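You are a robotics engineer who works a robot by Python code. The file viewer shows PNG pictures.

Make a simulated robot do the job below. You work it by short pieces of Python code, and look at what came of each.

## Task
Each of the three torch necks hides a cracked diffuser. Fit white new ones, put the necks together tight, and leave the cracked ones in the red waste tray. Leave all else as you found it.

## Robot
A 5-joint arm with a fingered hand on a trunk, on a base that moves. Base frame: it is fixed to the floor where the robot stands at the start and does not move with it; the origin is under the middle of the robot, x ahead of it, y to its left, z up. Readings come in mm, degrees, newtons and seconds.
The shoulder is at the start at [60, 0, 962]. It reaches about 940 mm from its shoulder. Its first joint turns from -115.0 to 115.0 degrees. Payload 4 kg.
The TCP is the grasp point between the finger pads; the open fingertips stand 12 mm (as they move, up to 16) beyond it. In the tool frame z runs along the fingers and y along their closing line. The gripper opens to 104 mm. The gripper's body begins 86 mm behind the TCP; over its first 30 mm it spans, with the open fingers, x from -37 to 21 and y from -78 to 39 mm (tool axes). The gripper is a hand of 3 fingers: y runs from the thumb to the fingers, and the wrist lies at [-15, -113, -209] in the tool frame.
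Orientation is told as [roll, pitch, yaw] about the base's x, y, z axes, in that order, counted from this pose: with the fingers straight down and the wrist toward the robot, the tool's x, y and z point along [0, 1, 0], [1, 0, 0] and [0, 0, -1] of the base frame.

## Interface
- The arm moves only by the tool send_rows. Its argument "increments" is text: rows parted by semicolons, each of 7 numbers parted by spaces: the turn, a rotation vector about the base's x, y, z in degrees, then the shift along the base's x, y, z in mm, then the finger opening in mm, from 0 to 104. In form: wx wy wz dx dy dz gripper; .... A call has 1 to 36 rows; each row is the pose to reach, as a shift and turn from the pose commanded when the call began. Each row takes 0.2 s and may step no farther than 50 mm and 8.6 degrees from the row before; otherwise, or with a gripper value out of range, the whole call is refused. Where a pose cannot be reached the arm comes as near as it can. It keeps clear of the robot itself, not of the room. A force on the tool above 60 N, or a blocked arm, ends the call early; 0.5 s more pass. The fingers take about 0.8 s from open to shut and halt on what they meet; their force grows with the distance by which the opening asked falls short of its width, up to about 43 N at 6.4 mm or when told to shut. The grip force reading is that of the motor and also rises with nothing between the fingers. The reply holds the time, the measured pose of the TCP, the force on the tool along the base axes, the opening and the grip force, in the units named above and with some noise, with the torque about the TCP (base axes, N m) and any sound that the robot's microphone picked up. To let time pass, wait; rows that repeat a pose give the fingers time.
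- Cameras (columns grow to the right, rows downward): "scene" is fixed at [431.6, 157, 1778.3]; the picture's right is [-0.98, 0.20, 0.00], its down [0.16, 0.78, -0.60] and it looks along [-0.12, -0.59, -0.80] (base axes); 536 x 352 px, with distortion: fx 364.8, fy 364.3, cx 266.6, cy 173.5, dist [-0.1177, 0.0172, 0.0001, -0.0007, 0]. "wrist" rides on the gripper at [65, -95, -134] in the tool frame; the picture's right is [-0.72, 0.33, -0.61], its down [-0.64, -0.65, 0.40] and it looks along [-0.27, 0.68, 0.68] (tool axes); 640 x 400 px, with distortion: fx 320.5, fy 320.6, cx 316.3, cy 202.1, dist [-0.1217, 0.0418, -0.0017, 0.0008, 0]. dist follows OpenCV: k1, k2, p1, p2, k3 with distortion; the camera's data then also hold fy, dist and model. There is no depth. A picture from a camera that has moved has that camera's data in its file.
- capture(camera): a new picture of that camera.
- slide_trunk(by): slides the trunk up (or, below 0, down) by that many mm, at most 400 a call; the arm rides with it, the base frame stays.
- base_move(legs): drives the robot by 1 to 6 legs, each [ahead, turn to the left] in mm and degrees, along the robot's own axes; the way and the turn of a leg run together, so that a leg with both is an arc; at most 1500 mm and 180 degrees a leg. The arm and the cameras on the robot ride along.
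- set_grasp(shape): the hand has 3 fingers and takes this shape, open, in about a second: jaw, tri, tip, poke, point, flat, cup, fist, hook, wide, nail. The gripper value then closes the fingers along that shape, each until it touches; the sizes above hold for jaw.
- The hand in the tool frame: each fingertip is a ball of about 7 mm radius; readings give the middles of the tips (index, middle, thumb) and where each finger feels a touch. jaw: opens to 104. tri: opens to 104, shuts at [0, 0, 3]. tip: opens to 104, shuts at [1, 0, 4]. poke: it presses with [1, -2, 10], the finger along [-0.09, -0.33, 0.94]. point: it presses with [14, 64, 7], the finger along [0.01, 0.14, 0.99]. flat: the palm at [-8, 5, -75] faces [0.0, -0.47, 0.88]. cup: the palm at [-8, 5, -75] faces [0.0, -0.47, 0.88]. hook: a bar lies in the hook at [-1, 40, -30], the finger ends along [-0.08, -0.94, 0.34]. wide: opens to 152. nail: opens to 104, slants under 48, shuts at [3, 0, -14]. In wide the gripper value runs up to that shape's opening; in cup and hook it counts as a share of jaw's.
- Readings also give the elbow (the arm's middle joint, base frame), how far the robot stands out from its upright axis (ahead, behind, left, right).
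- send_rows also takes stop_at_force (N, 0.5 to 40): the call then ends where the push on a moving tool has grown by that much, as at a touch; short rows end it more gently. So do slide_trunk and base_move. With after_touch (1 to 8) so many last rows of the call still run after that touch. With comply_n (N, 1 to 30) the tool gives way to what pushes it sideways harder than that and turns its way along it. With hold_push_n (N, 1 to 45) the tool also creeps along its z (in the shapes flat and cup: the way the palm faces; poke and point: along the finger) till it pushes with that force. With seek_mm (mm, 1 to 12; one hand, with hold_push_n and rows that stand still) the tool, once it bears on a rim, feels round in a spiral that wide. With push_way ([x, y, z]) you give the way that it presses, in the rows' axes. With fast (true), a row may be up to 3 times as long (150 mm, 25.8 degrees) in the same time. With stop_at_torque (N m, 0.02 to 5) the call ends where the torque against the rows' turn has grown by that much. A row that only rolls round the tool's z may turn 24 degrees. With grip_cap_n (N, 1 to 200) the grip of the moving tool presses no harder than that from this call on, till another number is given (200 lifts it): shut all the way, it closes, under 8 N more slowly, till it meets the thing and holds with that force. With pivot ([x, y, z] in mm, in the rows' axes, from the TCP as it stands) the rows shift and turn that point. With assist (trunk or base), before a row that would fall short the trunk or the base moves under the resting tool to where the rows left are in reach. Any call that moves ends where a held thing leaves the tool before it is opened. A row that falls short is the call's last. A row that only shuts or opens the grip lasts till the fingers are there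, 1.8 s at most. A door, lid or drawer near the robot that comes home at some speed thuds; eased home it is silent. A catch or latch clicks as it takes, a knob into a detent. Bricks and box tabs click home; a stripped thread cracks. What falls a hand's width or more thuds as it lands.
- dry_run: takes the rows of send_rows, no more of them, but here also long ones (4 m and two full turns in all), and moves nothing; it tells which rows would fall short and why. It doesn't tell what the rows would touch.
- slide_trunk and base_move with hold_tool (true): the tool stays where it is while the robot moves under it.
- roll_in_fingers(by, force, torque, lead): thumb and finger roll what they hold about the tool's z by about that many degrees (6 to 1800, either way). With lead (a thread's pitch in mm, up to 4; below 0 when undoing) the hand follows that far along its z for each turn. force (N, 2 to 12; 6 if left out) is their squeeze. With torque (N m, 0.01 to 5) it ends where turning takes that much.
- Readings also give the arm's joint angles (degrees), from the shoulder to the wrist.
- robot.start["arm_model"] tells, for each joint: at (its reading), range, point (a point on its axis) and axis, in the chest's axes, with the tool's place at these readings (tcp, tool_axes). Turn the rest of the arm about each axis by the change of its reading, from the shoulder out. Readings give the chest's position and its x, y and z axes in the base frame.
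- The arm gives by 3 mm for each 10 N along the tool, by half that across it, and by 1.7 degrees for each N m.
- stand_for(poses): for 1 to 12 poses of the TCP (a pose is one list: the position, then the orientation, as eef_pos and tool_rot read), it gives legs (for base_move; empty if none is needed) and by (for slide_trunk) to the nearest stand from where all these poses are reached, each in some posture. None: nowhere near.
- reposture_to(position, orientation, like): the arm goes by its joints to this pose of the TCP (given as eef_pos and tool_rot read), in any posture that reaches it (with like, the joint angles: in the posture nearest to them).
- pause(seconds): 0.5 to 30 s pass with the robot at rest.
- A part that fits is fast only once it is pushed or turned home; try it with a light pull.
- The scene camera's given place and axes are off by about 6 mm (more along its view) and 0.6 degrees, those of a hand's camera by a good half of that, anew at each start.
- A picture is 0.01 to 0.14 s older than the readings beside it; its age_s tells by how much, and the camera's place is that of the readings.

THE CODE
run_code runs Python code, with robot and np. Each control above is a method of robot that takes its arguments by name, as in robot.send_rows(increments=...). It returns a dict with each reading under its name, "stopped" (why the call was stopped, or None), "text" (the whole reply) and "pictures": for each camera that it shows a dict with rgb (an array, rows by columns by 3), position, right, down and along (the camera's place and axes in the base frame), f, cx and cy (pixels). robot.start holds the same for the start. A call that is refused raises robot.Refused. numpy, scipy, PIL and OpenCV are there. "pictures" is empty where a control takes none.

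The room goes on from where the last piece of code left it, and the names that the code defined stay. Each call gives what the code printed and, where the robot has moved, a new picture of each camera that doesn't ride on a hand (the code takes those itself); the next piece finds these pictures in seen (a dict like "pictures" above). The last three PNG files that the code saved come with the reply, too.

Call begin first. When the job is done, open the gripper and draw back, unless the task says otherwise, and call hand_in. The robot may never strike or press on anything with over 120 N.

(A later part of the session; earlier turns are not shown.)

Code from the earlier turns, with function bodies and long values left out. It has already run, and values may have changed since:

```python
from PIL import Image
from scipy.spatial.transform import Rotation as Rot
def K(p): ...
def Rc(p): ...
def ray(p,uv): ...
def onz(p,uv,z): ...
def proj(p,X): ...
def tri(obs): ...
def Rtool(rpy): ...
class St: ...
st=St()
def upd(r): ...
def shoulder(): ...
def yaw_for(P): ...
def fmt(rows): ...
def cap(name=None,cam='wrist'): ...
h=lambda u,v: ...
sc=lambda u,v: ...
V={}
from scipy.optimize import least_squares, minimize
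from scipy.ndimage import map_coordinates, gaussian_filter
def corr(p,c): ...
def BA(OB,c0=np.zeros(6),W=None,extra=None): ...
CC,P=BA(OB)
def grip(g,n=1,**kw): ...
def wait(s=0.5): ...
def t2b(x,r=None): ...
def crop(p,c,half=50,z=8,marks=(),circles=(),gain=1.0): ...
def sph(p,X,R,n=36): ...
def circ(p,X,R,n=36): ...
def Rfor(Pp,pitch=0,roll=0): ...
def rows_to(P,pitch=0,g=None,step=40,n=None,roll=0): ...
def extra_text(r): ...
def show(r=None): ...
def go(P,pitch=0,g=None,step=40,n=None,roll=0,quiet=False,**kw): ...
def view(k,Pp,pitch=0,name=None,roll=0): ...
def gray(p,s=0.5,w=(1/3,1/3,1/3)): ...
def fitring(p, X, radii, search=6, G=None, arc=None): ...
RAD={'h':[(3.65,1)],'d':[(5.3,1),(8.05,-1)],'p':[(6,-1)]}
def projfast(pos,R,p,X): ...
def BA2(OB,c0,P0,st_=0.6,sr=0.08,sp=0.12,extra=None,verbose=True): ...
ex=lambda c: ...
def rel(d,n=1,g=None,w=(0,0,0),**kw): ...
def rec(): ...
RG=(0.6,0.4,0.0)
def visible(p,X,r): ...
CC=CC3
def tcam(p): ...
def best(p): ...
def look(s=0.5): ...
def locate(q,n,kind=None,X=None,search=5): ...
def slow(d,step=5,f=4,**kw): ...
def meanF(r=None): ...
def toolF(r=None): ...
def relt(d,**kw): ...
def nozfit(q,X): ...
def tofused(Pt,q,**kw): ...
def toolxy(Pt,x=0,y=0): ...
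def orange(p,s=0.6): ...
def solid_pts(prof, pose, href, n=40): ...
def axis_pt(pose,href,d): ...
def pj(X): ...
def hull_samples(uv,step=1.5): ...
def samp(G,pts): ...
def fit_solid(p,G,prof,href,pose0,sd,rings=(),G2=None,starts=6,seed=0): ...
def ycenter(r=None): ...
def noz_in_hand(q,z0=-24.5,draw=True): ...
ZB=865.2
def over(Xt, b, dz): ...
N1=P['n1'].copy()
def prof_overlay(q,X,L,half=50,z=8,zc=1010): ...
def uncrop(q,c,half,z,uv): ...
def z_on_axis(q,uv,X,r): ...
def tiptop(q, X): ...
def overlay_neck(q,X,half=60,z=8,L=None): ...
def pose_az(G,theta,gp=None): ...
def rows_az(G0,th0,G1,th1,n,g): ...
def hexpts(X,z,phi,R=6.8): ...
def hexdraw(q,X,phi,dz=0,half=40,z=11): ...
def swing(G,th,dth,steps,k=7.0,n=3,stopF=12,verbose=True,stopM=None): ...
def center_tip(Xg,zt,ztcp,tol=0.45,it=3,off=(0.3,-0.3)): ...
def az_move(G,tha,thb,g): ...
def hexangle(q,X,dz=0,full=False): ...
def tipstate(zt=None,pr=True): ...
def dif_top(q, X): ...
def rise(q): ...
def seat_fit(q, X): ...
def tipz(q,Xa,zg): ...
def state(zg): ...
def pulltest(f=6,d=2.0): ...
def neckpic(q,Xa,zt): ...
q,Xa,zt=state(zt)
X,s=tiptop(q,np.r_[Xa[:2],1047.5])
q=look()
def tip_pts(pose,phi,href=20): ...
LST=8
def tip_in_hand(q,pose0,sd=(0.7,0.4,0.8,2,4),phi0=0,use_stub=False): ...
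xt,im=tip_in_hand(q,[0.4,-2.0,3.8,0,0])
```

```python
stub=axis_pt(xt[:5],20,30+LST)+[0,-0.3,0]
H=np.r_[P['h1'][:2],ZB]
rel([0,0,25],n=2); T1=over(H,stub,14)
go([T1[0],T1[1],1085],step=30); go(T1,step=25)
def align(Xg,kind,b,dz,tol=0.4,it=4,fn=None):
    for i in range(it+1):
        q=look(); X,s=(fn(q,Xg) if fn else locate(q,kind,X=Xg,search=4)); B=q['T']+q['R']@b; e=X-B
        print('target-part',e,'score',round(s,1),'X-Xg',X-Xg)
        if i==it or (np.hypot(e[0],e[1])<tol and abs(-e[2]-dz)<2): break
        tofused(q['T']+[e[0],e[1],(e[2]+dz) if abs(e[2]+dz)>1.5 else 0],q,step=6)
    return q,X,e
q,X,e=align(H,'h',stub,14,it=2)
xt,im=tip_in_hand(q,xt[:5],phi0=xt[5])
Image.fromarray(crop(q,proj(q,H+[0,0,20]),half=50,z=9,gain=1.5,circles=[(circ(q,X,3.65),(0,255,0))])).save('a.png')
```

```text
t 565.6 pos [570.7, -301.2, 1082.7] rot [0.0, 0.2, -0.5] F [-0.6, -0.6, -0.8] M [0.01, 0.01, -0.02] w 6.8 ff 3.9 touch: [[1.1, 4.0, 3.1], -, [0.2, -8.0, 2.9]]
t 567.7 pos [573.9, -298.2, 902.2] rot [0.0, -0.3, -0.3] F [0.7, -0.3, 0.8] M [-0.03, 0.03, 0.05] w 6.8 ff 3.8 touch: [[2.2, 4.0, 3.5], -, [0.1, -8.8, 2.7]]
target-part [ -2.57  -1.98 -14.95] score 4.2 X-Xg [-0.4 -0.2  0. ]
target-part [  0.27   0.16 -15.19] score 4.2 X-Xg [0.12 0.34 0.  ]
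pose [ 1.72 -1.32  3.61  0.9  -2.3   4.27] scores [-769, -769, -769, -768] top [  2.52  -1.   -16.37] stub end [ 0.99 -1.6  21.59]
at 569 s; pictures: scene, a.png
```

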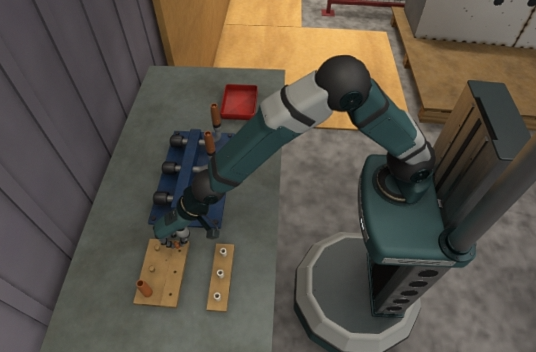

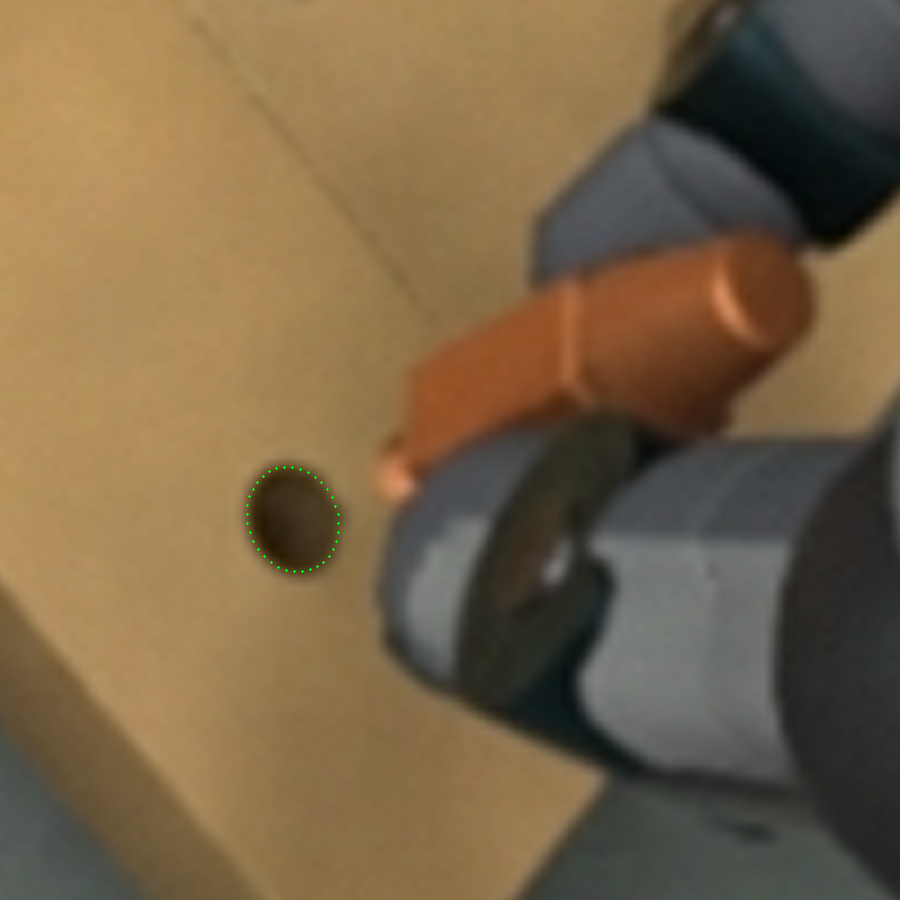

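```python
def hole_fn(q,Xg):
    o=q['position']; a0=np.arctan2(o[1]-Xg[1],o[0]-Xg[0]); arc=a0+np.linspace(-1.7,1.7,36)
    uv,s=fitring(q,Xg,RAD['h'],search=3,arc=arc); return onz(q,uv,Xg[2]),s
slow([0,0,-11],step=3,f=2)
q,X,e=align(H,'h',stub,4,it=2,fn=hole_fn,tol=0.5)
a=crop(q,proj(q,H+[0,0,15]),half=40,z=10,gain=1.5,circles=[(circ(q,X,3.65),(0,255,0))])
r=slow([0,0,-14],step=1,f=2); show(); q=look(); show(); print('stub end',q['T']+q['R']@stub-H)
Image.fromarray(np.hstack([a,crop(q,proj(q,H+[0,0,15]),half=40,z=10,gain=1.5)])).save('a.png')
```

```text
target-part [ 1.11  0.74 -5.59] score 4.4 X-Xg [-0.89  0.83  0.  ]
target-part [ 0.37  0.86 -3.39] score 4.1 X-Xg [-0.6  -0.22  0.  ]
target-part [ 0.65 -0.56 -5.25] score 3.9 X-Xg [0.45 0.13 0.  ]
t 576.9 pos [572.0, -299.8, 877.6] rot [0.1, 0.2, -0.3] F [-0.9, 0.4, 0.0] M [0.0, -0.01, 0.04] w 9.2 ff 5.3 touch: [[1.2, 3.8, 3.9], -, [-0.5, -7.5, 3.7]] stopped in row 14: the force on the tool changed by as much as was asked; the commanded pose now lies on the row's line, as far along as the tool got
t 577.4 pos [572.2, -299.8, 878.0] rot [0.1, 0.2, -0.3] F [-0.4, -0.5, 1.0] M [0.0, 0.01, -0.01] w 7.0 ff 4.2 mean force: [0.25, 0.14, 0.3] touch: [[2.1, 4.4, 4.0], -, [-0.1, -7.4, 3.4]]
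stub end [-0.21  0.4  -9.01]
at 577 s; pictures: scene, a.png
```

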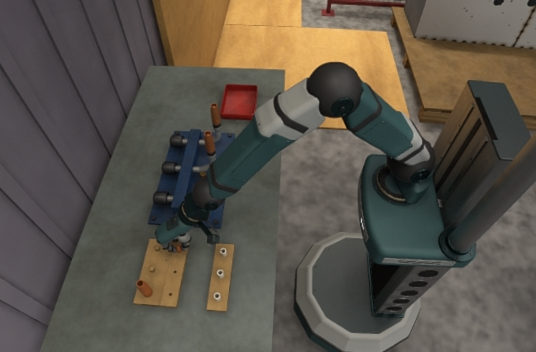

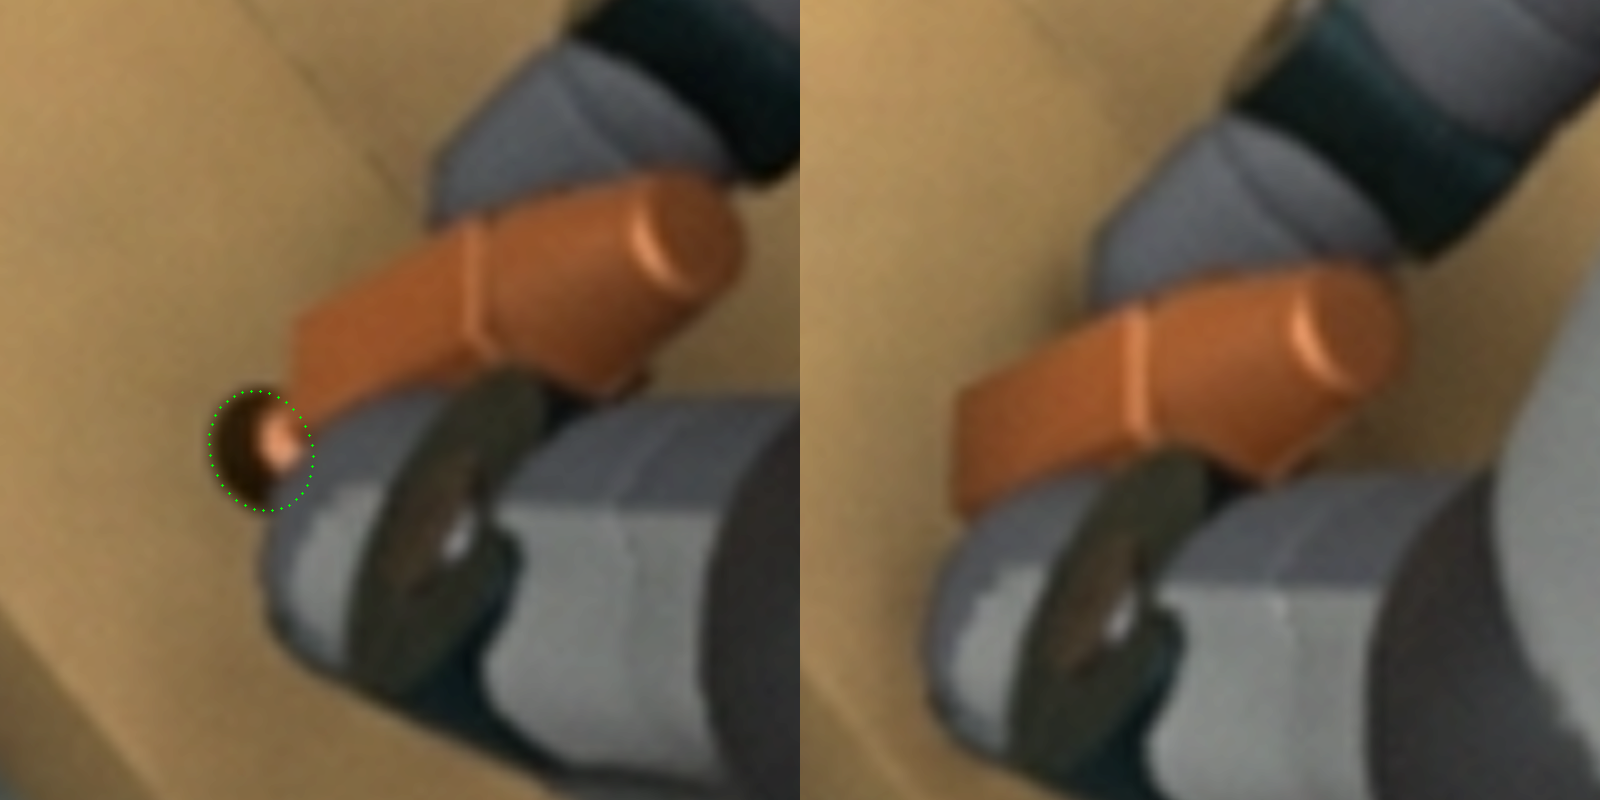

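```python
grip(26); r=slow([0,0,40],step=8,f=3); q=look(); show()
X,s=tiptop(q,H+[0,0,29.5]); print(X-H,s); P['tip']=X.copy()
a=crop(q,proj(q,H+[0,0,15]),half=40,z=10,gain=1.5,circles=[(circ(q,X,3.8),(0,255,0))])
go([H[0],H[1],1080],step=30); go([N1[0],N1[1],1080],g=32,step=30); go([N1[0],N1[1],1045],step=20)
q=look()
def yellow(p,s=0.5):
    A=gaussian_filter(p['rgb'].astype(float),(s,s,0)); return (A[...,1]-A[...,2])/(A.sum(2)+30)*200
G_=gray(q,0.3,RG); uv,s=fitring(q,np.r_[N1[:2],1014],[(3.3,1),(4.9,-1)],G=G_); X=onz(q,uv,1014); print(X,s)
rr=np.arange(1,10,0.5); print([int(np.median(samp(G_,circ(q,X,r)))) for r in rr]); print(rr)
Image.fromarray(np.hstack([a,crop(q,proj(q,X),half=40,z=10,gain=1.8,circles=[(circ(q,X,3.3),(0,255,0)),(circ(q,X,8),(0,255,0))])])).save('a.png')
```

```text
t 581.2 pos [569.6, -300.1, 916.2] rot [0.1, 0.2, -0.3] F [0.2, -0.3, 0.9] M [0.0, 0.01, -0.01] w 25.8 ff 0.0 mean force: [-0.01, 0.11, -0.25]
[-1.16  1.85 29.5 ] 2.370753112774828
t 582.8 pos [571.4, -296.8, 1082.6] rot [-0.1, 0.0, 0.0] F [0.0, -0.2, 0.3] M [0.01, 0.03, -0.01] w 25.8 ff 0.0
t 584.4 pos [473.1, -426.7, 1079.1] rot [0.1, 0.0, -14.8] F [-0.9, 0.1, -0.3] M [0.01, 0.01, 0.04] w 30.7 ff 0.2
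t 585.1 pos [471.7, -428.3, 1044.9] rot [0.0, -0.1, -14.8] F [-0.1, 0.2, -0.4] M [-0.04, 0.0, -0.02] w 30.7 ff 0.1
[ 471.78 -427.97 1014.  ] 9.369903349124721
[42, 42, 43, 47, 61, 80, 91, 86, 67, 56, 55, 58, 58, 55, 51, 48, 47, 45]
[1.  1.5 2.  2.5 3.  3.5 4.  4.5 5.  5.5 6.  6.5 7.  7.5 8.  8.5 9.  9.5]
at 586 s; pictures: scene, a.png
```

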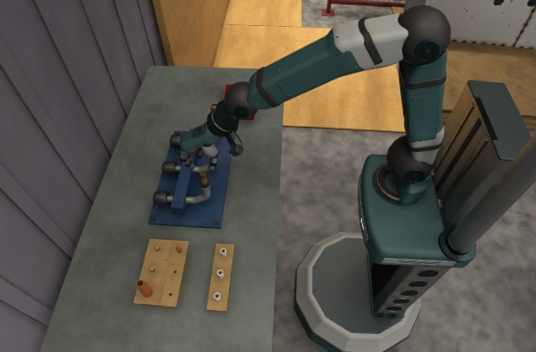

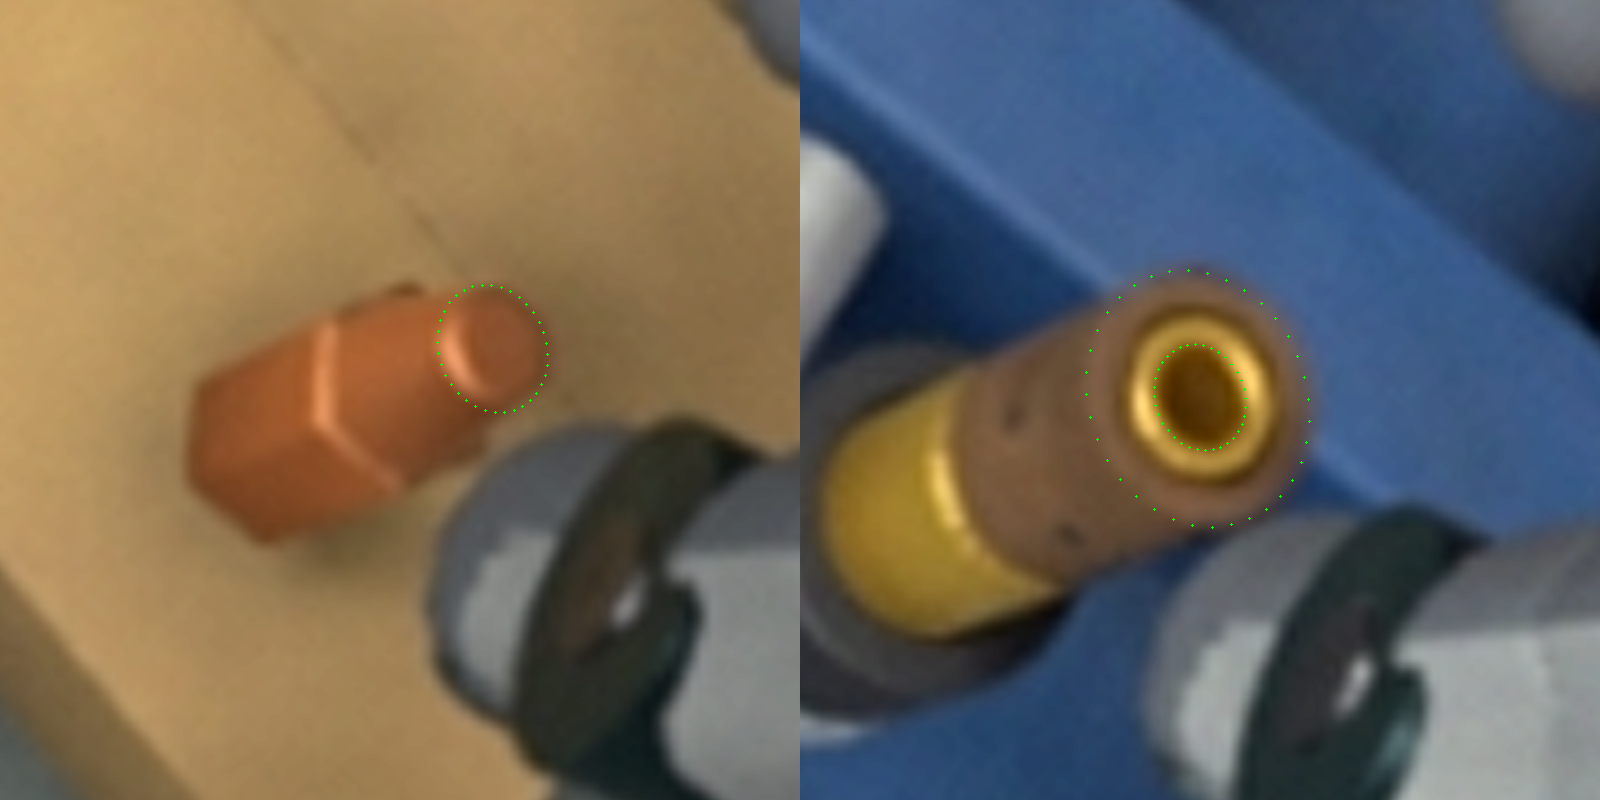

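```python
cv=lambda k:corr(V[k],CC)
A_,e1=tri([(cv('1'),h(578,466)),(cv('b'),h(578,574)),(cv('j'),h(700,473)),(cv('m5'),(263,271)),(cv('m4'),(252,292))])
B_,e2=tri([(cv('b'),h(726,744)),(cv('j'),h(863,680)),(cv('m5'),(365,364)),(cv('m4'),(357,385))])
print(A_,e1,B_,e2); TRAY=(A_+B_)/2; print(TRAY)
RAD['q']=[(3.2,1),(4.85,-1)]
def post_fn(q,Xg):
    uv,s=fitring(q,Xg,RAD['q'],search=4,G=gray(q,0.4,RG)); return onz(q,uv,Xg[2]),s
Q1=np.r_[N1[:2],1014]
q=look(); X,s=post_fn(q,Q1); tofused(toolxy(np.r_[X[:2],1010.8],0,0.5),q,step=6,stop_at_force=3)
q,X,e=align(Q1,'q',np.array([0,-0.5,0]),-3.2,fn=post_fn,it=2,tol=0.6)
grip(0,grip_cap_n=5); wait(); show(); print(st.r['fingertips'],toolF())
r=slow([0,0,5],step=1,f=3); wait(); show()
q=look(); Image.fromarray(crop(q,proj(q,X),half=40,z=10,gain=1.8)).save('a.png')
```

```text
[ 391.81 -770.15  888.77] [4.99, 5.38, 5.19, 3.48, 3.24] [ 238.26 -907.88  871.48] [0.94, 0.66, 0.44, 1.04]
[ 315.04 -839.01  880.12]
target-part [1.66 0.25 4.53] score 8.6 X-Xg [ 0.06 -0.33  0.  ]
target-part [-0.78  1.06  5.28] score 9.0 X-Xg [ 0.33 -0.    0.  ]
target-part [-0.2   0.09  2.77] score 8.8 X-Xg [ 0.09 -0.25  0.  ]
t 592.5 pos [472.0, -427.7, 1010.5] rot [0.0, 0.0, -14.6] F [1.2, -0.4, 0.2] M [0.0, -0.03, 0.01] w 12.1 ff 3.5 mean force: [0.73, -0.22, -0.39] touch: [[0.1, 6.3, 3.8], -, [1.5, -8.4, 2.4]]
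[[0.8, 11.5, 4.1], [-8.7, -2.3, -54.3], [-0.1, -14.9, 2.7]] [-0.03  0.76  0.39]
t 594.2 pos [471.9, -428.4, 1016.4] rot [0.0, -0.1, -14.6] F [1.5, -0.9, -1.1] M [0.03, 0.0, 0.0] w 12.5 ff 3.6 mean force: [1.49, -0.37, -0.53] touch: [[-1.2, 7.0, 4.0], -, [1.3, -8.9, 3.3]]
at 595 s; pictures: scene, a.png
```

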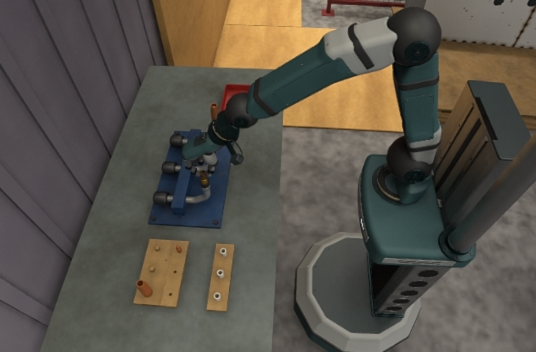

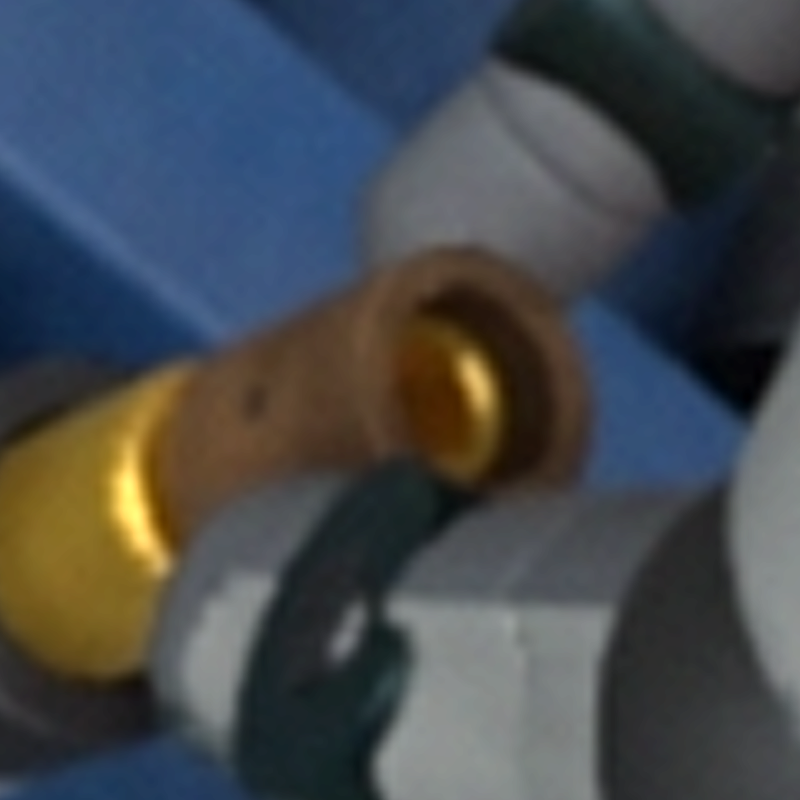

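```python
r=slow([0.3,0,22],step=2,f=3); wait(); show()
if st.r['touch'][0] is not None:
    go([N1[0],N1[1],1095],step=20); go([330,-600,1095],step=30); go([315,-825,1095],step=30); go([315,-825,960],step=25)
    q=look(); show(); QT=q
    Image.fromarray(q['rgb']).resize((1280,800),Image.LANCZOS).save('a.png')
```

```text
t 598.0 pos [473.1, -429.0, 1038.1] rot [0.0, 0.0, -14.8] F [0.0, 0.8, -0.6] M [0.03, 0.0, 0.01] w 12.8 ff 2.7 mean force: [0.64, 0.3, -0.25] touch: [[-1.0, 7.1, 4.5], -, [0.7, -8.7, 2.6]]
t 599.0 pos [473.2, -426.7, 1095.9] rot [0.2, -0.1, -14.8] F [0.8, 0.2, 0.9] M [0.0, 0.01, 0.01] w 12.8 ff 2.9 touch: [[-1.2, 6.2, 3.4], -, [0.5, -9.5, 2.6]]
t 601.1 pos [327.2, -599.6, 1096.3] rot [-0.4, 0.1, -40.5] F [-0.3, -0.4, -0.3] M [0.02, 0.0, 0.0] w 9.6 ff 5.0 touch: [[-0.2, 6.9, 4.4], -, [0.9, -9.4, 3.1]]
t 603.2 pos [316.1, -824.5, 1094.8] rot [0.0, 0.3, -57.7] F [-0.8, -0.4, 1.3] M [-0.02, -0.02, -0.01] w 9.6 ff 4.5 touch: [[0.0, 7.5, 4.5], -, [1.8, -9.0, 2.7]]
t 604.9 pos [315.3, -824.6, 959.3] rot [0.0, -0.4, -57.7] F [-0.1, 0.3, -0.4] M [0.0, -0.01, -0.01] w 8.7 ff 4.7 touch: [[-0.3, 6.3, 4.2], -, [2.2, -9.0, 3.3]]
t 605.4 pos [315.3, -824.7, 959.5] rot [0.0, -0.4, -57.7] F [-0.6, -0.1, -0.6] M [0.03, 0.06, -0.03] w 8.7 ff 5.2 mean force: [0.15, 0.12, -0.01] touch: [[-0.6, 5.8, 3.6], -, [1.5, -8.5, 3.6]]
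at 605 s; pictures: scene, a.png
```

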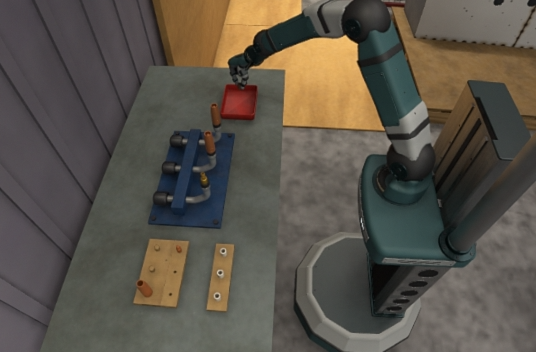

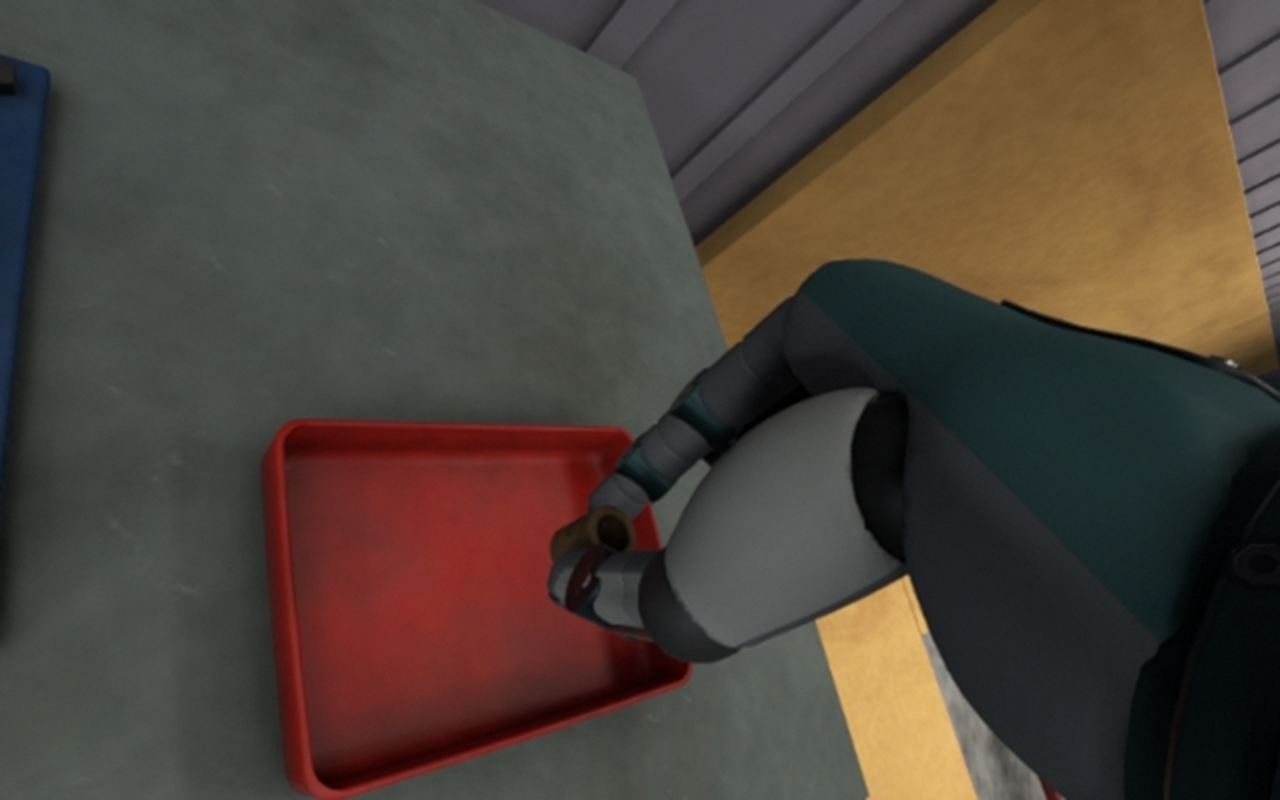

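```python
C=[onz(QT,h(*uv),873) for uv in [(283,418),(628,427),(695,682),(315,808)]]; print(np.array(C)); TRAY=np.mean(C,0); print(TRAY)
LONG=np.array([-0.2625,-0.965,0])
def drop(k):
    Tt=TRAY+LONG*(35-35*k); go([Tt[0],Tt[1],900],step=15)
    r=slow([0,0,-22],step=3,f=2); show()
    if not r['stopped']: r=slow([0,0,-14],step=1,f=1.8); show()
    wait(); show(); return r
r=drop(0)
if r['stopped']:
    grip(30); slow([0,0,45],step=8,f=3); q=look(); show()
    Image.fromarray(q['rgb']).resize((1280,800),Image.LANCZOS).save('a.png')
```

```text
[[ 397.74 -786.13  873.  ]
 [ 355.35 -940.69  873.  ]
 [ 235.26 -907.88  873.  ]
 [ 278.33 -752.03  873.  ]]
[ 316.67 -846.68  873.  ]
t 607.2 pos [305.9, -881.5, 898.6] rot [-0.1, 0.2, -60.7] F [0.0, 0.4, -0.2] M [-0.02, 0.03, 0.0] w 8.7 ff 4.9 touch: [[-0.5, 5.8, 3.7], -, [1.8, -9.1, 2.4]]
t 609.2 pos [307.9, -881.8, 877.4] rot [-0.1, 0.1, -60.7] F [0.1, 0.4, -0.3] M [0.0, 0.01, 0.0] w 8.7 ff 5.3 touch: [[-0.8, 5.7, 3.9], -, [2.6, -9.6, 2.7]]
t 611.8 pos [307.6, -881.6, 870.3] rot [-0.1, 0.1, -60.7] F [0.1, -0.4, 0.6] M [-0.03, 0.02, -0.01] w 11.2 ff 4.5 touch: [[0.4, 5.7, 3.8], -, [1.0, -9.3, 3.1]] stopped in row 11: the force on the tool changed by as much as was asked; the commanded pose now lies on the row's line, as far along as the tool got
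t 612.3 pos [307.6, -881.5, 870.3] rot [-0.1, 0.1, -60.7] F [-0.8, 0.1, 0.3] M [0.01, 0.02, 0.0] w 11.2 ff 5.2 mean force: [0.36, 0.25, 0.89] touch: [[0.2, 5.2, 3.4], -, [0.8, -9.8, 2.7]]
t 616.2 pos [308.2, -881.7, 913.5] rot [-0.1, 0.1, -60.6] F [-0.8, 0.9, 0.8] M [-0.01, 0.01, 0.02] w 30.9 ff 0.1 mean force: [-0.03, 0.19, -0.52]
at 616 s; pictures: scene, a.png
```

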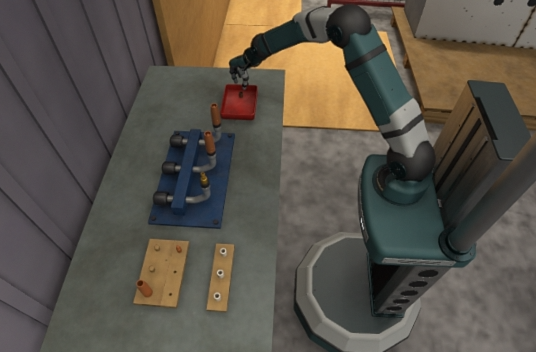

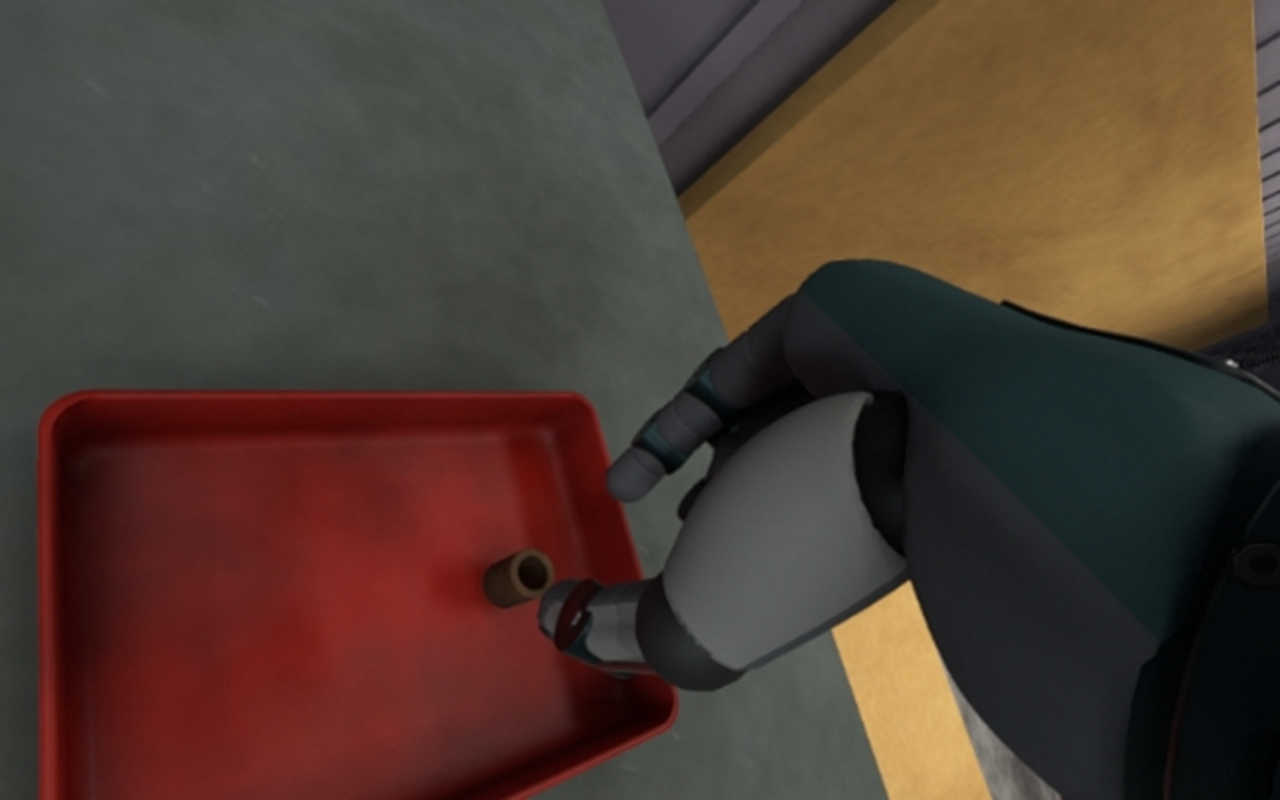

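```python
def travel(Pt,zs=1095,g=None):
    p0=np.array(st.r['eef_pos'])
    if p0[2]<zs-5: go([p0[0],p0[1],zs],step=30,quiet=True)
    # stay on an arc round the shoulder so that the reach never gets short
    S=shoulder()[:2]; a=p0[:2]-S; b=np.array(Pt[:2])-S
    if abs(np.degrees(np.arctan2(a[1],a[0])-np.arctan2(b[1],b[0])))>25:
        m=a/np.linalg.norm(a)+b/np.linalg.norm(b); m=S+m/np.linalg.norm(m)*(np.linalg.norm(a)+np.linalg.norm(b))/2
        go([m[0],m[1],zs],step=35,quiet=True)
    go([Pt[0],Pt[1],zs],step=35,g=g,quiet=True)
    if abs(Pt[2]-zs)>3: go(Pt,step=25,quiet=True)
    show()
travel([N1[0]-15,N1[1]-10,1045]); q=look(); X,s=post_fn(q,Q1); print(X,s)
a=crop(q,proj(q,X-[0,0,12]),half=40,z=10,gain=1.8,circles=[(circ(q,X,4.85),(0,255,0)),(circ(q,X-[0,0,18],4.85),(0,255,0)),(circ(q,X-[0,0,18],8.8),(0,255,0))])
D=P['d1'].copy(); travel(D+[0,0,25],g=32); q=look(); X,s=locate(q,'d1'); print(X-D,s)
Image.fromarray(np.hstack([a,crop(q,proj(q,X),half=40,z=10,gain=1.3,circles=[(circ(q,X,5.3),(0,255,0))])])).save('a.png')
```

```text
t 623.5 pos [457.4, -435.7, 1044.3] rot [-0.1, 0.0, -16.0] F [0.2, 0.4, 0.3] M [0.0, -0.06, 0.02] w 30.9 ff 0.1
[ 473.02 -427.42 1014.  ] 8.690321319805303
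t 628.4 pos [454.5, -265.4, 908.2] rot [0.0, 0.1, 3.5] F [0.8, -0.3, -0.7] M [0.03, 0.03, 0.01] w 32.5 ff 0.0
[-0.71  0.64  0.  ] 9.897496810654165
at 629 s; pictures: scene, a.png
```

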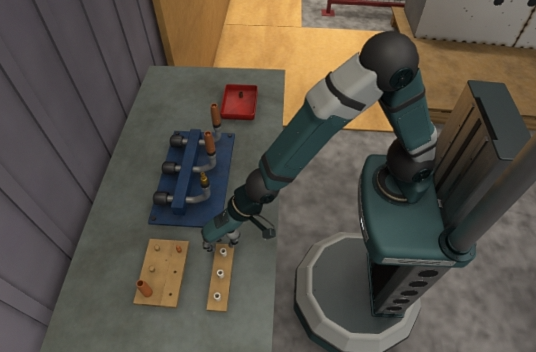

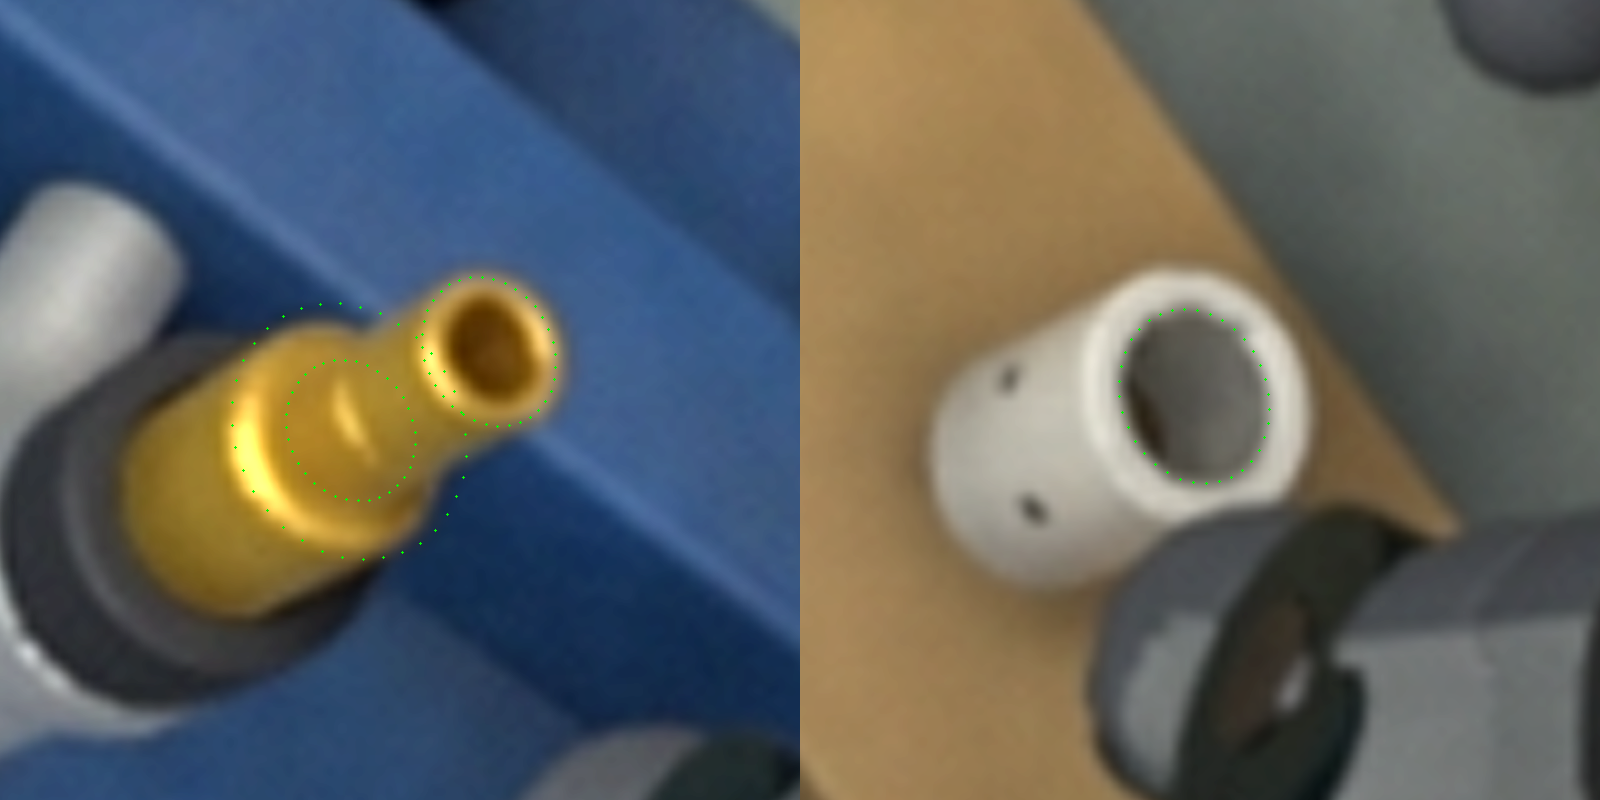

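```python
def dif_fn(q,Xg):
    uv,s=fitring(q,Xg,RAD['d'],search=5); return onz(q,uv,Xg[2]),s
DIF=[(0,8.1),(18,8.1)]
def white(p,s=0.5):
    A=gaussian_filter(p['rgb'].astype(float),(s,s,0)); return A.min(2)
def dif_in_hand(q,z0):
    t=q['r']['touch']; yc=(t[0][1]+t[2][1])/2; xc=(t[0][0]+t[2][0])/2; f=np.array(q['r']['fingertips']); yc=0.5*yc+0.5*((f[0,1]+f[2,1])/2+0.6)
    W=white(q); pose,sc_=fit_solid(q,W,DIF,7,[0.3,yc,z0+7,0,0],[1.0,0.5,0.8,3,4],rings=[(0,5.35,1),(0,8.1,-1)],G2=W,starts=3)
    print('touch',xc,yc,'pose',pose,'score',round(sc_),'top',axis_pt(pose,7,0),'bottom',axis_pt(pose,7,18))
    im=crop(q,pj([0,0,5])[0],half=35,z=11,gain=1.3,circles=[(hull_samples(pj(solid_pts(DIF,pose,7)))[0],(0,255,0)),(pj(solid_pts([(0,5.35)],pose,7)),(255,0,0))])
    return pose,im
def pick_dif(D):
    q=look(); X,s=dif_fn(q,D); tofused(toolxy(X-[0,0,3.2],0,0.7),q,step=6,stop_at_force=3)
    q,X,e=align(D,'d',np.array([0.2,-0.8,0]),-3.2,fn=dif_fn,it=3,tol=0.6); z0=-(X[2]-q['T'][2])
    grip(0,grip_cap_n=6); wait(1.0); show(); print(st.r['fingertips'],toolF())
    r=slow([0,0,24],step=2,f=3); q=look(); show()
    return q,z0
q,z0=pick_dif(D); pd,im=dif_in_hand(q,z0); Image.fromarray(im).save('a.png')
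```

```text
target-part [0.07 0.66 4.3 ] score 8.7 X-Xg [-1.16  0.31  0.  ]
target-part [0.05 0.65 4.3 ] score 8.4 X-Xg [-1.18  0.3   0.  ]
target-part [ 0.29 -0.7   3.67] score 8.5 X-Xg [0.33 0.36 0.  ]
target-part [-1.14 -0.41  3.26] score 8.6 X-Xg [-0.16  1.19  0.  ]
t 636.9 pos [455.1, -265.9, 878.6] rot [0.1, 0.1, 3.4] F [0.0, -0.1, -0.2] M [0.0, -0.01, 0.01] w 9.3 ff 6.2 mean force: [0.71, 0.34, 0.21] touch: [[1.3, 4.9, 3.8], -, [0.2, -10.0, 2.6]]
[[1.2, 10.1, 3.8], [-8.2, -1.5, -59.2], [0.2, -15.7, 3.0]] [ 0.3   0.73 -0.21]
t 640.2 pos [456.0, -266.5, 904.0] rot [0.1, 0.1, 3.4] F [-0.3, 0.0, -0.4] M [0.02, -0.01, 0.01] w 9.3 ff 6.0 mean force: [0.17, -0.09, -0.02] touch: [[1.2, 5.0, 3.4], -, [0.3, -10.5, 3.2]]
touch 0.75 -2.2 pose [-0.24 -3.07  4.18  1.54 -0.33] score -875 top [-0.2  -2.88 -2.82] bottom [-0.3  -3.37 15.17]
at 640 s; pictures: scene, a.png
```

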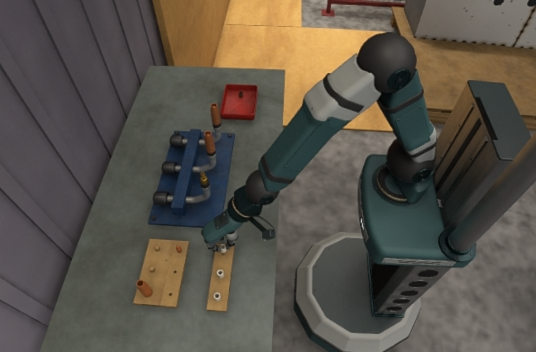

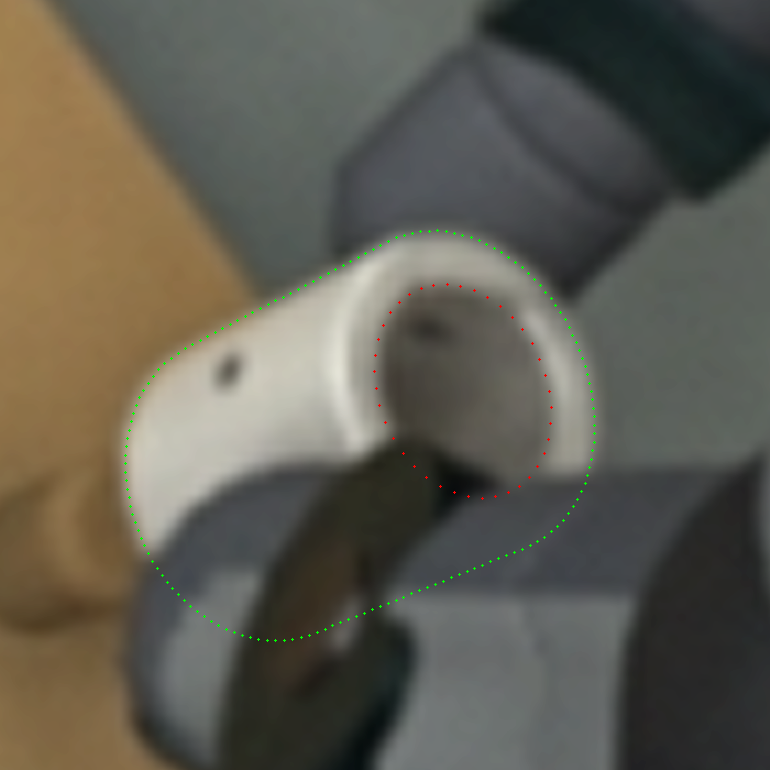

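```python
def align(Xg,kind,b,dz,tol=0.4,it=4,fn=None,gain=0.8):
    for i in range(it+1):
        q=look(); X,s=(fn(q,Xg) if fn else locate(q,kind,X=Xg,search=4)); B=q['T']+q['R']@b; e=X-B
        print('target-part',e,'score',round(s,1),'X-Xg',X-Xg)
        if i==it or (np.hypot(e[0],e[1])<tol and abs(-e[2]-dz)<2): break
        gg=1.0 if np.hypot(e[0],e[1])>1.5 else gain
        d=np.array([e[0]*gg,e[1]*gg,(e[2]+dz) if abs(e[2]+dz)>1.5 else 0])
        if i==0: tofused(q['T']+d,q,step=6)
        else: rel(d,n=int(max(1,np.ceil(np.linalg.norm(d)/6))))
    return q,X,e
def seat_fit(q,X):
    Y=yellow(q); o=q['position']; a0=np.arctan2(o[1]-X[1],o[0]-X[0]); arc=a0+np.linspace(-1.75,1.75,40)
    uv,s=fitring(q,np.r_[X[:2],979.5],[(8.3,-1)],search=4,G=Y,arc=arc); return onz(q,uv,979.5),s
SEATOFF=np.zeros(2)
def seat_fn(q,Xg):
    Xa,s=seat_fit(q,Xg); return np.r_[Xa[:2]+SEATOFF,Xg[2]],s
db=axis_pt(pd,7,18)
travel(over(Q1,db,24),zs=1080)
q,X,e=align(Q1,'q',db,24,fn=post_fn,it=2,tol=0.7)
Xa,s=seat_fit(q,Q1); SEATOFF=(X-Xa)[:2]; print('seat off',SEATOFF,s)
pd,im=dif_in_hand(q,axis_pt(pd,7,0)[2]); db=axis_pt(pd,7,18)
a=crop(q,proj(q,Q1),half=45,z=9,gain=1.5,circles=[(circ(q,X,4.85),(0,255,0)),(circ(q,Xa,8.3),(0,255,0))])
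slow([0,0,-20],step=4,f=2)
q,X,e=align(Q1,'q',db,3.5,fn=seat_fn,it=5,tol=0.45)
b=crop(q,proj(q,Q1),half=45,z=9,gain=1.5,circles=[(circ(q,X,4.85),(0,255,0)),(circ(q,np.r_[X[:2]-SEATOFF,979.5],8.3),(0,255,0))])
Image.fromarray(np.hstack([a,b])).save('a.png')
```

```text
t 644.6 pos [475.7, -426.3, 1053.8] rot [0.2, -0.1, -15.0] F [0.0, 0.3, -0.5] M [0.0, -0.02, -0.01] w 9.2 ff 6.1 touch: [[0.9, 5.0, 4.8], -, [0.3, -9.5, 3.1]]
target-part [  0.47  -1.36 -24.8 ] score 7.7 X-Xg [ 0.33 -0.43  0.  ]
target-part [ -0.57  -0.95 -25.77] score 8.4 X-Xg [ 0.76 -0.1   0.  ]
target-part [  0.72  -0.4  -24.04] score 8.2 X-Xg [0.25 0.39 0.  ]
seat off [ 0.94 -0.99] 2.707638647164072
touch 1.25 -2.425 pose [ 0.12 -3.33  3.93  1.44 -0.18] score -971 top [ 0.14 -3.15 -3.07] bottom [ 0.08 -3.61 14.93]
target-part [ 1.26 -1.78 -4.52] score 2.7 X-Xg [ 0.75 -1.03  0.  ]
target-part [-0.42  0.03 -3.68] score 2.6 X-Xg [ 0.26 -1.33  0.  ]
at 650 s; pictures: scene, a.png
```

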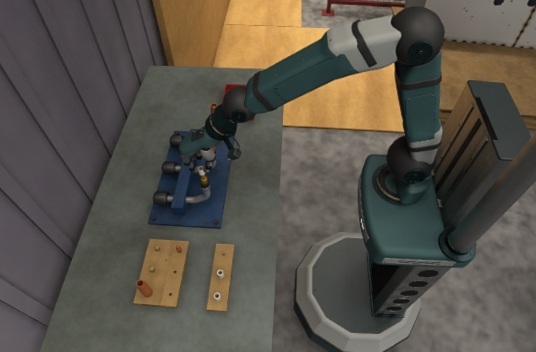

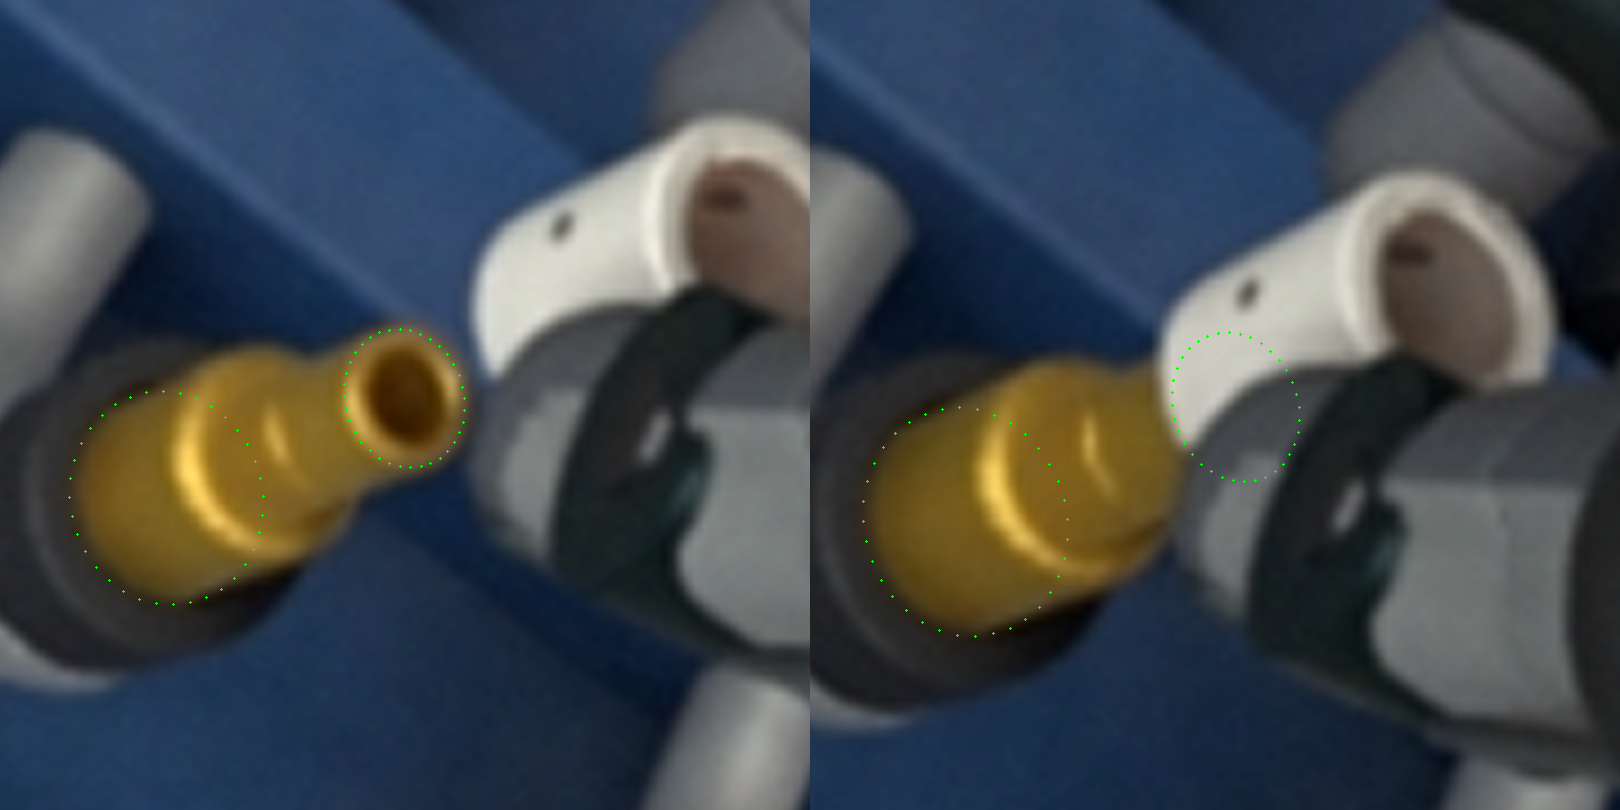

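```python
r=slow([0,0,-23],step=1,f=2.5); show(); q=look(); show(); print('bottom',q['T']+q['R']@db-Q1,toolF())
Image.fromarray(crop(q,proj(q,Q1),half=45,z=9,gain=1.5)).save('a.png')
```

```text
t 651.6 pos [475.7, -428.8, 1032.1] rot [-0.1, 0.2, -14.9] F [0.0, -0.4, 1.4] M [-0.01, -0.02, 0.0] w 9.5 ff 5.3 touch: [[1.2, 5.7, 4.1], -, [0.9, -8.5, 3.0]] stopped in row 5: the force on the tool changed by as much as was asked; the commanded pose now lies on the row's line, as far along as the tool got
t 652.1 pos [475.7, -428.7, 1032.1] rot [-0.1, 0.2, -14.9] F [-0.3, -1.1, 1.0] M [0.01, 0.0, 0.0] w 9.6 ff 6.2 mean force: [0.38, -0.51, 1.36] touch: [[1.3, 5.4, 4.5], -, [0.6, -8.9, 3.3]]
bottom [-0.07 -1.38  2.97] [-0.4   0.49 -1.36]
at 652 s; pictures: scene, a.png
```

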